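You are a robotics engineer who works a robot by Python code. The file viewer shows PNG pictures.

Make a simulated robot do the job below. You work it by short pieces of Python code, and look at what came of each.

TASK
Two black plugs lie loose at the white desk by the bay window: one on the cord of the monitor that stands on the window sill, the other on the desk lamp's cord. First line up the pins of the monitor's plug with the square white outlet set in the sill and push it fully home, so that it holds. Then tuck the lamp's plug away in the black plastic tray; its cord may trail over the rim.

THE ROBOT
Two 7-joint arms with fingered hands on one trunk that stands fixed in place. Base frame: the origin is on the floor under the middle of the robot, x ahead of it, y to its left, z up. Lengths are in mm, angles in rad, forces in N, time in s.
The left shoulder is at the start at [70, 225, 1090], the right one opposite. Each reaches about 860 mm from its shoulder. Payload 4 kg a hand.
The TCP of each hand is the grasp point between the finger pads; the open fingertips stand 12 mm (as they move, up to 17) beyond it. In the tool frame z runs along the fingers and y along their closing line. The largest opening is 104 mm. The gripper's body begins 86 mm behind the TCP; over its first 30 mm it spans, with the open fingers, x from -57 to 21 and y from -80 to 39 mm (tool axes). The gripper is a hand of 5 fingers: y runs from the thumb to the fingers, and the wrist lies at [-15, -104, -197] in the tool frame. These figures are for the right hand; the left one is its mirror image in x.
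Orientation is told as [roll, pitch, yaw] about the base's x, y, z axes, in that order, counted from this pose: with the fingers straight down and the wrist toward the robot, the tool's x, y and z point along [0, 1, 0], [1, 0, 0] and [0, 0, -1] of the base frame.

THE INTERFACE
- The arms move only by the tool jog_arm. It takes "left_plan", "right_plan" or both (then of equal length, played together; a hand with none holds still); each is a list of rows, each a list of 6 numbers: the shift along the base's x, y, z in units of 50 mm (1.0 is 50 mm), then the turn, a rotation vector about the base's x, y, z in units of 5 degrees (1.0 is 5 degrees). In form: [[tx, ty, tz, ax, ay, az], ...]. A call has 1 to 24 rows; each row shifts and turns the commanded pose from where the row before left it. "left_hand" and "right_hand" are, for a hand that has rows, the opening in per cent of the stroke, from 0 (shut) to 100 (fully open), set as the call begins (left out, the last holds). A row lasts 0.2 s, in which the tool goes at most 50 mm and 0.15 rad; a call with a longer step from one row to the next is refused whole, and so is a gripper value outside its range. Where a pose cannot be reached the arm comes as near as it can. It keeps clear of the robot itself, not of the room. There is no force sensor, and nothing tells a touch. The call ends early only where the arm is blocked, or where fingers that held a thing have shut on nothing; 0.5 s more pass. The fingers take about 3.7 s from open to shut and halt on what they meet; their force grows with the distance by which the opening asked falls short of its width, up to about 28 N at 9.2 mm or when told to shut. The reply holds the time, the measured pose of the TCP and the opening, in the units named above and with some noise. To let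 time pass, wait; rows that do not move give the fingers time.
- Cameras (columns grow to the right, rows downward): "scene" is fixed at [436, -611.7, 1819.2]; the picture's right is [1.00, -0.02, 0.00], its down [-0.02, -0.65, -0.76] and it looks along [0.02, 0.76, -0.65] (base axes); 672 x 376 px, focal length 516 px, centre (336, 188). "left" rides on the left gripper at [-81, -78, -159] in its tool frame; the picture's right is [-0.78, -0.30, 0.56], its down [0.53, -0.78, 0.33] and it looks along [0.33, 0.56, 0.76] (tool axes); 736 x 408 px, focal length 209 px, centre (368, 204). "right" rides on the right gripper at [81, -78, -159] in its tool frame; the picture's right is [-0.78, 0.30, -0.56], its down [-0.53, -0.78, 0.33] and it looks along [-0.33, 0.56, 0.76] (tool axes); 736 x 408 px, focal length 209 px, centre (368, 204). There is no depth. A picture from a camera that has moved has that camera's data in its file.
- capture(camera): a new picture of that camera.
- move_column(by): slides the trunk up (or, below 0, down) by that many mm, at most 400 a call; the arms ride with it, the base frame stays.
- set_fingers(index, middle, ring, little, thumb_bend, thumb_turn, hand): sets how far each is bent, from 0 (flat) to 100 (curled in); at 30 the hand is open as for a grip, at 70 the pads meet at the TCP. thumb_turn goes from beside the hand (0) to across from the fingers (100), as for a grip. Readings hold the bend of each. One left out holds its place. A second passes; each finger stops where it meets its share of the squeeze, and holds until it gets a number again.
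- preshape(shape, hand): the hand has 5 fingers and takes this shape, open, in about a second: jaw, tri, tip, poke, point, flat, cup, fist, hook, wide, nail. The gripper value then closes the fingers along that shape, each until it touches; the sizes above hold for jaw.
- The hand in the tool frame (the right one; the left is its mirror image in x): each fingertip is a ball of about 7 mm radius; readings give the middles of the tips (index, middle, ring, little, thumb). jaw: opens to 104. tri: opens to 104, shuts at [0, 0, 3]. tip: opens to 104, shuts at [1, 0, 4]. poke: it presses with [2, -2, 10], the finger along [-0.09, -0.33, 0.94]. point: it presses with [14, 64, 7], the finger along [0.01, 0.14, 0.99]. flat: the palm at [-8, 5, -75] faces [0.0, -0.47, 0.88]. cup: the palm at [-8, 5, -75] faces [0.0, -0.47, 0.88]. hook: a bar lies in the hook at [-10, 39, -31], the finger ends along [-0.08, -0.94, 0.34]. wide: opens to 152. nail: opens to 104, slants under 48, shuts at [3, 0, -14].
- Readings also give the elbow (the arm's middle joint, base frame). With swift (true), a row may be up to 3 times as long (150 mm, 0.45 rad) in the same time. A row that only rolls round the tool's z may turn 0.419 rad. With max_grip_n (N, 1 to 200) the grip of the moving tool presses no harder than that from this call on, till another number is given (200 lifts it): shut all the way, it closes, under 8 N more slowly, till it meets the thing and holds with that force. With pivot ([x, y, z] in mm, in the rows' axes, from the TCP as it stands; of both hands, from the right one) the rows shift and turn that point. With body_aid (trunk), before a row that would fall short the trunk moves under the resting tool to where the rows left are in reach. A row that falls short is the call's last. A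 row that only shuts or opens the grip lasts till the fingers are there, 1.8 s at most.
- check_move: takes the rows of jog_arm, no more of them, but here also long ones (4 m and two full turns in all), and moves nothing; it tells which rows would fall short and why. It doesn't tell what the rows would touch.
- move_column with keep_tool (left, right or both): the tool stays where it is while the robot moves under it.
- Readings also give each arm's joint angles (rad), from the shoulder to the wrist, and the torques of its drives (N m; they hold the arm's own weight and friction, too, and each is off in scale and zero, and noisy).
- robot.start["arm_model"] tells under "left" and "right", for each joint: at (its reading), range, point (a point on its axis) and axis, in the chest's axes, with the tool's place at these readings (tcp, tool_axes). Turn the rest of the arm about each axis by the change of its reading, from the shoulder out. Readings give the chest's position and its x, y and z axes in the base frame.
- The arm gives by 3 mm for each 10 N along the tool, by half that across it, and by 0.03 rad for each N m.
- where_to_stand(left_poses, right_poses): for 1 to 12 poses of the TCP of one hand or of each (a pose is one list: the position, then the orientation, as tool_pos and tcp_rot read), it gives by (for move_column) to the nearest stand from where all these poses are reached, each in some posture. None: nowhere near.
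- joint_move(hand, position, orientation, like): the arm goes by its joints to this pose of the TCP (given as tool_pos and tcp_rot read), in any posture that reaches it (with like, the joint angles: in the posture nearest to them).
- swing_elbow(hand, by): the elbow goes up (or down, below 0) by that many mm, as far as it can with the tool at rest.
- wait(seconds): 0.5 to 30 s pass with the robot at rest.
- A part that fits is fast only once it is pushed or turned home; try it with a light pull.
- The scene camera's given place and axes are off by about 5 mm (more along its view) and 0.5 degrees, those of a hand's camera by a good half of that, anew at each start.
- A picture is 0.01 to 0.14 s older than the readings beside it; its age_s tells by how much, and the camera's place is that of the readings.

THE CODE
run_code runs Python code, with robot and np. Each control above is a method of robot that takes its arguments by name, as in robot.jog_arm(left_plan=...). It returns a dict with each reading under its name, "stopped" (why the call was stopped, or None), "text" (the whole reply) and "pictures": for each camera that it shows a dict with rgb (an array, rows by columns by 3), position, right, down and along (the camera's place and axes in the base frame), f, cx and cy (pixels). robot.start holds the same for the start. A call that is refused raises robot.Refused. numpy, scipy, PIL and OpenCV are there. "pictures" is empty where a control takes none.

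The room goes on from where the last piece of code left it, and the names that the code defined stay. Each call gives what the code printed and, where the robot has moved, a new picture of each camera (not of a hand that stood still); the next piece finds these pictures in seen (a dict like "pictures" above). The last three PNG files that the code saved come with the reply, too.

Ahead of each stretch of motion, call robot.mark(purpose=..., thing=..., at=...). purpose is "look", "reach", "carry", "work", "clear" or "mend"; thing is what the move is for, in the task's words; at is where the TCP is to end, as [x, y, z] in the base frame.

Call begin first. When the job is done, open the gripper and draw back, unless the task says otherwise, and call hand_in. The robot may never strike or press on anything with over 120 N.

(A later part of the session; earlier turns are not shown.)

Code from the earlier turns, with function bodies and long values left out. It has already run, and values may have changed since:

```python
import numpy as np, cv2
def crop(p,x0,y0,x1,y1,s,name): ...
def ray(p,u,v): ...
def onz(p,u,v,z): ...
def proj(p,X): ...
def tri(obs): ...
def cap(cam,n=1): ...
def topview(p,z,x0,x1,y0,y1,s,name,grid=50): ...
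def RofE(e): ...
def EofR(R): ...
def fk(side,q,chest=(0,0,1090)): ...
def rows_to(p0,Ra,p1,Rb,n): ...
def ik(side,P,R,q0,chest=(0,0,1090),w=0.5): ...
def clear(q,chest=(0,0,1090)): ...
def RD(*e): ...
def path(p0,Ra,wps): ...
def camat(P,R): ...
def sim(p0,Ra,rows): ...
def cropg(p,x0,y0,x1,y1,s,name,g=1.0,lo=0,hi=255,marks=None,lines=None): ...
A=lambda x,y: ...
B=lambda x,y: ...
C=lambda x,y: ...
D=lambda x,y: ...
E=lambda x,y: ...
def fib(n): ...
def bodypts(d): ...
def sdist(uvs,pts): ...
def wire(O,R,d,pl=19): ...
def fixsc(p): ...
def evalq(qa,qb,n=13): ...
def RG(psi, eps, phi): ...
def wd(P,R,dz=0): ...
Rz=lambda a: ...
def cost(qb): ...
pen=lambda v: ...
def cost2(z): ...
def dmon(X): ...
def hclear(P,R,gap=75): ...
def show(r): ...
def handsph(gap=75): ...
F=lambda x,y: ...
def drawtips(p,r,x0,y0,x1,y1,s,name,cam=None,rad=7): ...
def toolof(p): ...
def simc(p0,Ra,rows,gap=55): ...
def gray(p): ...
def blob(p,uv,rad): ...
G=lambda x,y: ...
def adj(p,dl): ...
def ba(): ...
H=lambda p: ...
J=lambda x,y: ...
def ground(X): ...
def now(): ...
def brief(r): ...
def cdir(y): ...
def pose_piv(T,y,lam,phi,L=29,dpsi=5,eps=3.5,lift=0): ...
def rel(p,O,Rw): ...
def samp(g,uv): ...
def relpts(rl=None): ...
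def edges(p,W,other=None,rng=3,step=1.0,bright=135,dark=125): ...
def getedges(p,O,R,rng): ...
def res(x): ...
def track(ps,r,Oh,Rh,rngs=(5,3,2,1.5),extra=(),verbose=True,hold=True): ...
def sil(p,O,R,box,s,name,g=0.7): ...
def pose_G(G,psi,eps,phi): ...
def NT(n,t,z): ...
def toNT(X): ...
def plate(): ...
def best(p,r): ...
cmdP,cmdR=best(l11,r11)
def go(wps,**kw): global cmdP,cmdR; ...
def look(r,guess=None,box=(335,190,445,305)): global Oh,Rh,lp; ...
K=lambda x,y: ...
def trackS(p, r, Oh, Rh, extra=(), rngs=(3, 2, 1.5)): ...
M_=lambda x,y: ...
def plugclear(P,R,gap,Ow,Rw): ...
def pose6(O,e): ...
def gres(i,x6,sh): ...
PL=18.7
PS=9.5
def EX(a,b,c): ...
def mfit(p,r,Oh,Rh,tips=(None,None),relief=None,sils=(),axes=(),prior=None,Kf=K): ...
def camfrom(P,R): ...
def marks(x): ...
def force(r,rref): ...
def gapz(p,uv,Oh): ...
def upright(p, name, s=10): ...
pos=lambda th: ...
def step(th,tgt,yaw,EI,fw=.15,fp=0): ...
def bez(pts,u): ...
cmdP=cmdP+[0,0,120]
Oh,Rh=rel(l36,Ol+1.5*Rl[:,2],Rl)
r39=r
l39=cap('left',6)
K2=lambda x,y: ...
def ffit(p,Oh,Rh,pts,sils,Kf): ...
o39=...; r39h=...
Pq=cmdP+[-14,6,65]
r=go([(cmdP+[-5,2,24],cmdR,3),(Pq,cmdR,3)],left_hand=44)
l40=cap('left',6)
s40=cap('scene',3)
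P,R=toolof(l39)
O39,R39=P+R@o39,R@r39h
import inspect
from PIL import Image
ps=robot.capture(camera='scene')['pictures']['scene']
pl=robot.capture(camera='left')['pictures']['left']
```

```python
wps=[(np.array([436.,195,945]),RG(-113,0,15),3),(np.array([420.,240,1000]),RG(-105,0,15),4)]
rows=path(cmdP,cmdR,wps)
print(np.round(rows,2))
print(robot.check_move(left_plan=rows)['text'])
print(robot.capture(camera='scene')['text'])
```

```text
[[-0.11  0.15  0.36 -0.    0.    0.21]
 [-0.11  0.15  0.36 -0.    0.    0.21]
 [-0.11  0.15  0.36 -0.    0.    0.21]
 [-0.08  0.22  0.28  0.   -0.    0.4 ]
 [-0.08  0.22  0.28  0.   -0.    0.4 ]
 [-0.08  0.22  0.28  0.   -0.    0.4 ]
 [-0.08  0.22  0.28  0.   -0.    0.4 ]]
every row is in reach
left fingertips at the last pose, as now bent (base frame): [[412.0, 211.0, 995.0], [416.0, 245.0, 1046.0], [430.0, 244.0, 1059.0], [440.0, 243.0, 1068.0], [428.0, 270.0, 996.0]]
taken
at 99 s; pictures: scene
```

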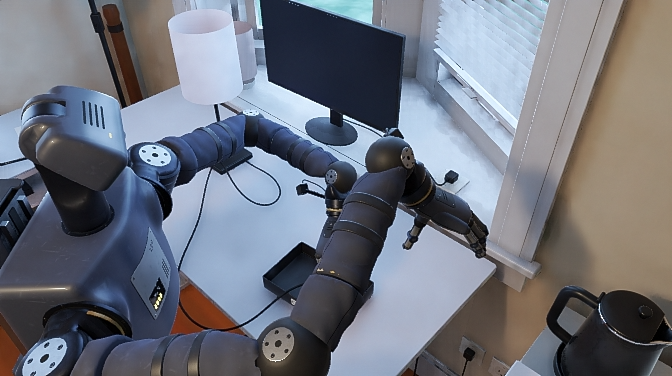

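```python
c=robot.capture(camera='left')
print([k for k in c.keys()])
print([k for k in r.keys()])
for k in r:
    if k not in('pictures','text'): print(k,r[k])
am=robot.start['arm_model']['left']
print(am)
```

```text
['stopped', 'text', 'taken', 'pictures']
['stopped', 'text', 'clock', 'left_tool_pos', 'left_tcp_rot', 'left_finger_gap', 'left_shape', 'left_bend', 'left_fingertips', 'left_joint angles', 'left_joint torques', 'left_elbow', 'right_tool_pos', 'right_tcp_rot', 'right_finger_gap', 'right_shape', 'right_bend', 'right_fingertips', 'right_joint angles', 'right_joint torques', 'right_elbow', "left joints allow a turn about the tool's z of", 'trunk travel left (down, up)', 'chest position', 'chest axes', 'pictures']
stopped None
clock 98.8
left_tool_pos [450.5, 173.4, 890.0]
left_tcp_rot [0.263, -0.003, -2.027]
left_finger_gap 44.3
left_shape tip
left_bend [52.0, 93.0, 95.0, 96.0, 54.0, 100.0]
left_fingertips [[-0.5, 30.4, 3.8], [7.4, -4.2, -47.7], [25.8, -6.5, -56.2], [36.6, -7.6, -61.6], [0.1, -30.4, 3.5]]
left_joint angles [1.117, 1.03, -1.213, 1.904, 1.901, -1.178, -1.393]
left_joint torques [15.38, 4.53, 8.46, 1.07, 0.44, 0.26, -0.1]
left_elbow [239.8, 496.4, 1073.1]
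right_tool_pos [630.4, 12.0, 1147.5]
right_tcp_rot [-0.001, 0.001, 0.0]
right_finger_gap 103.7
right_shape jaw
right_bend [30.0, 30.0, 30.0, 30.0, 30.0, 97.0]
right_fingertips [[6.2, 58.1, 3.0], [-10.9, 59.1, 4.1], [-27.7, 58.8, 0.1], [-43.6, 57.5, -19.4], [-0.1, -59.3, 2.7]]
right_joint angles [1.85, 0.168, -1.375, 1.246, -1.953, 1.574, -2.101]
right_joint torques [19.32, 1.36, 6.26, -1.06, -0.81, -0.29, -0.01]
right_elbow [385.1, -261.6, 1245.3]
left joints allow a turn about the tool's z of [2.443, -3.491]
trunk travel left (down, up) [-646.0, 294.0]
chest position [-0.9, 0.7, 1151.5]
chest axes [[1.0, 0.0, 0.0], [0.0, 1.0, -0.0001], [0.0, 0.0001, 1.0]]
{'at': [0.14521, 1.67412, 0.58224, 1.82387, 1.67883, -1.62455, 0.30892], 'range': [[-1.15192, 2.96706], [-0.40143, 2.56563], [-2.56563, 2.56563], [0.03491, 2.51327], [-2.86234, 2.86234], [-2.00713, 2.00713], [-3.00197, 3.00197]], 'point': [[69.8, 154.8, 0.1], [69.8, 224.8, 0.1], [68.3, 323.2, 10.2], [79.8, 551.9, 47.1], [155.4, 540.7, 113.4], [308.7, 476.6, 243.2], [341.8, 476.6, 199.3]], 'axis': [[0.0, -1.0, -0.0002], [0.9895, 0.0, 0.1449], [0.0149, -0.9947, -0.1022], [0.6644, 0.0863, -0.7424], [-0.7271, 0.3041, -0.6155], [-0.2433, -0.9525, -0.1833], [-0.602, 0.0001, 0.7985]], 'slides': [False, False, False, False, False, False, False], 'tcp': [413.2, 461.6, 46.0], 'tool_axes': [[0.0005, 1.0, 0.0003], [1.0, -0.0005, 0.0002], [0.0002, 0.0003, -1.0]]}
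at 99 s; pictures: none, as the robot has not moved
```

```python
robot.mark(purpose='clear',thing="the lamp's plug",at=[420,240,1000])
r=go(wps,left_hand=100)
brief(r)
p=r['pictures']
for k in p: Image.fromarray(p[k]['rgb']).resize((p[k]['rgb'].shape[1]*2,p[k]['rgb'].shape[0]*2),Image.LANCZOS).save(f'fin_{k}.png')
```

```text
None [418.2, 240.6, 998.6] [  15.3    -0.29 -104.97] gap 98.1 [30.0, 93.0, 95.0, 96.0, 34.0, 97.0] [-0.6, 58.8, 1.8] [-0.7, -58.9, 0.6] 
 q [1.229, 1.302, -1.042, 2.056, 2.066, -1.279, -1.21] tq [11.65, 3.88, 7.66, -0.64, 0.3, 0.42, -0.06] [169.4, 541.2, 1128.1] [-1.0, 0.7, 1151.5]
at 101 s; pictures: scene, left
```

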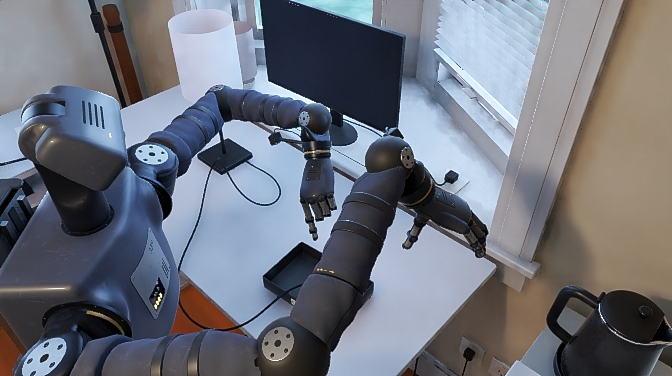

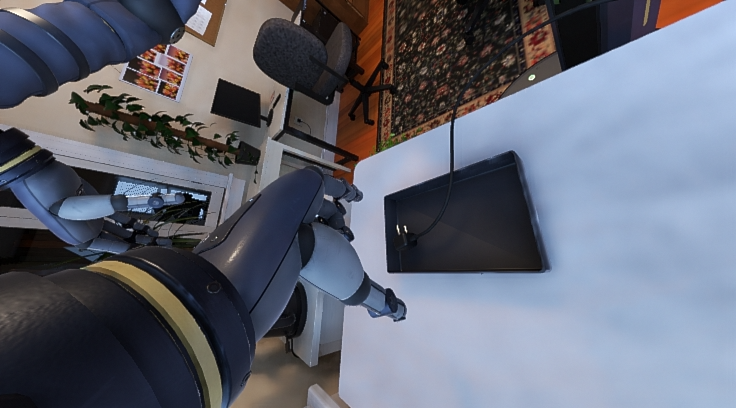

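```python
def avg(cam,n=4):
    ps=[robot.capture(camera=cam)['pictures'][cam] for _ in range(n)]
    q=dict(ps[-1]);q['rgb']=np.mean([x['rgb'].astype(float) for x in ps],0).astype(np.uint8);return q
sF=avg('scene');lF=avg('left');rF=avg('right')
s0=robot.start['pictures']['scene']['rgb']
Image.fromarray(np.vstack([s0,sF['rgb']])).resize((1344,1504),Image.LANCZOS).save('cmp.png')
sil(H(lF),O39,R39,(375,190,465,280),10,'lamp_plug.png')
a=Image.fromarray(sF['rgb'][155:205,425:480]).resize((880,800),Image.LANCZOS)
b=Image.fromarray(np.asarray(s40['rgb']).astype(np.uint8)[155:205,425:480]).resize((880,800),Image.LANCZOS)
Image.fromarray(np.hstack([np.array(b),np.array(a)])).save('outlet.png')
```

```text
at 101 s; pictures: cmp.png, lamp_plug.png, outlet.png
```

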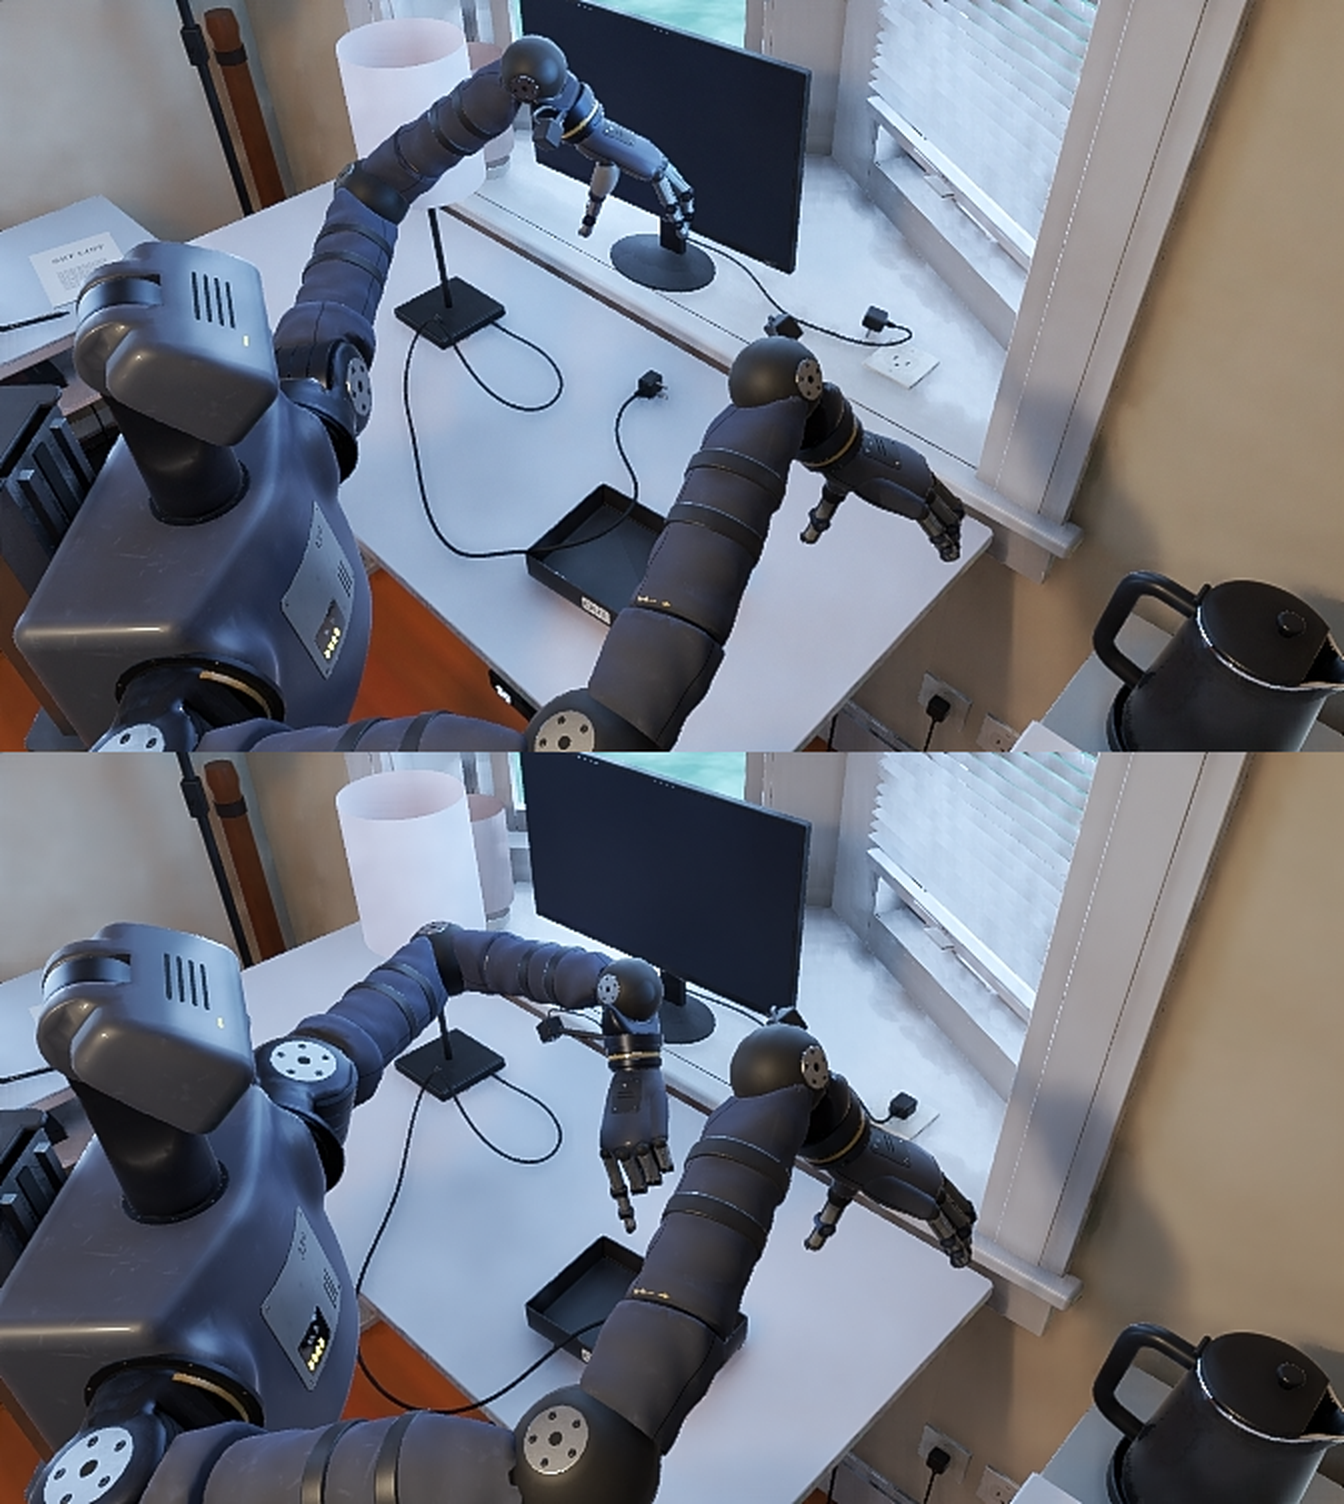

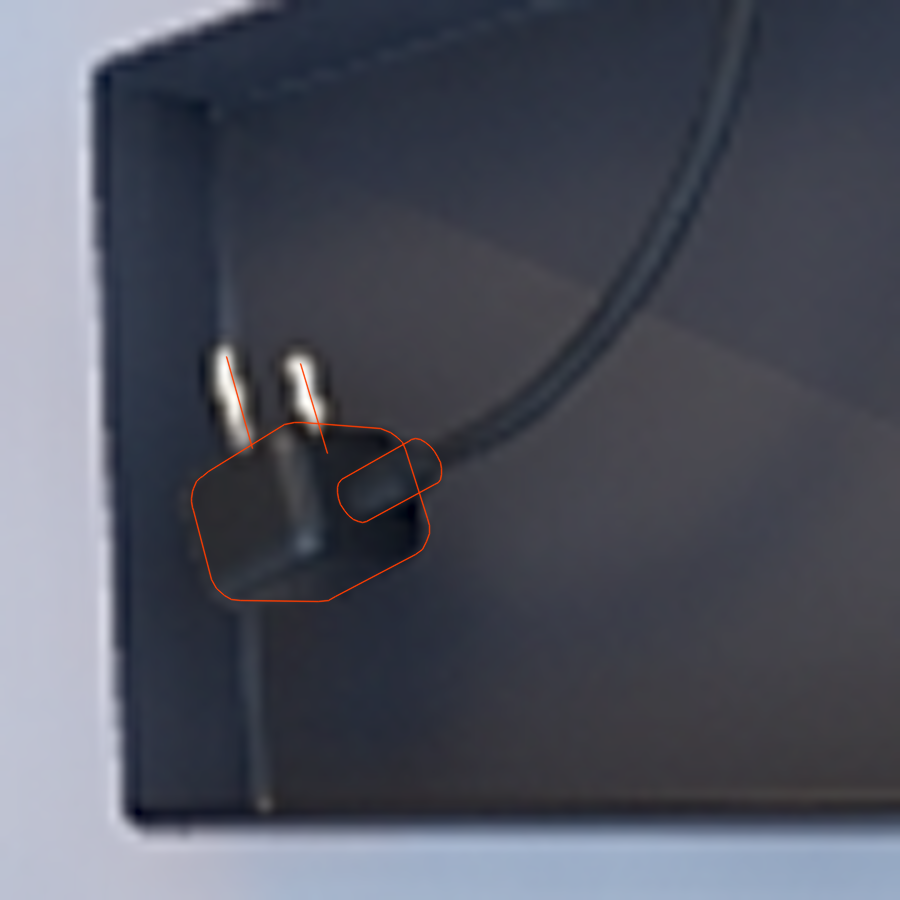

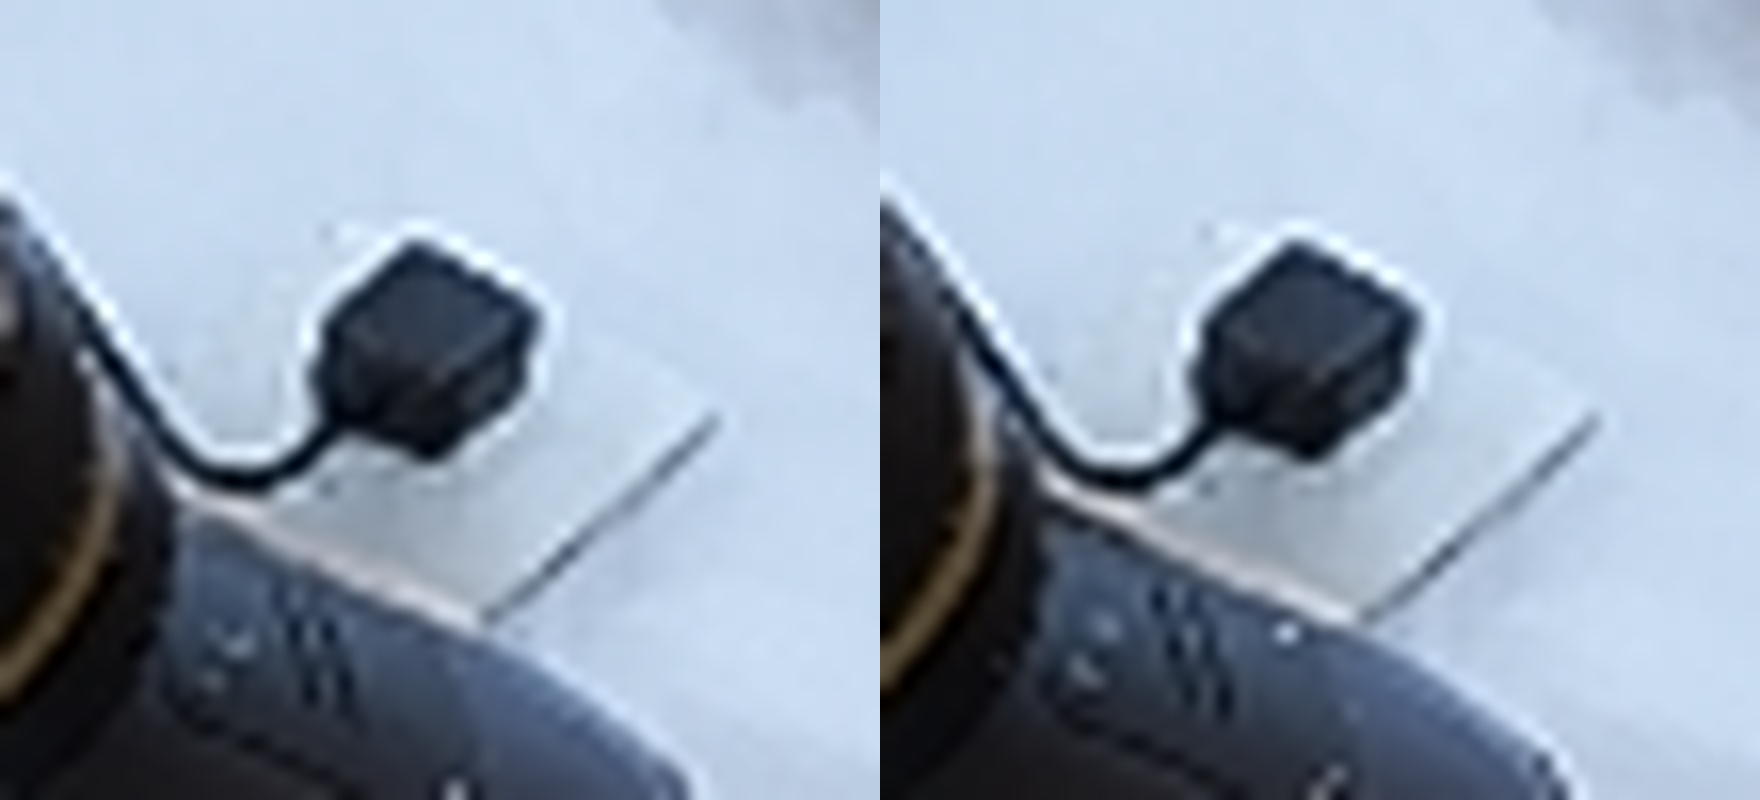

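Request:
hand_in()

```text
Handed in.
```

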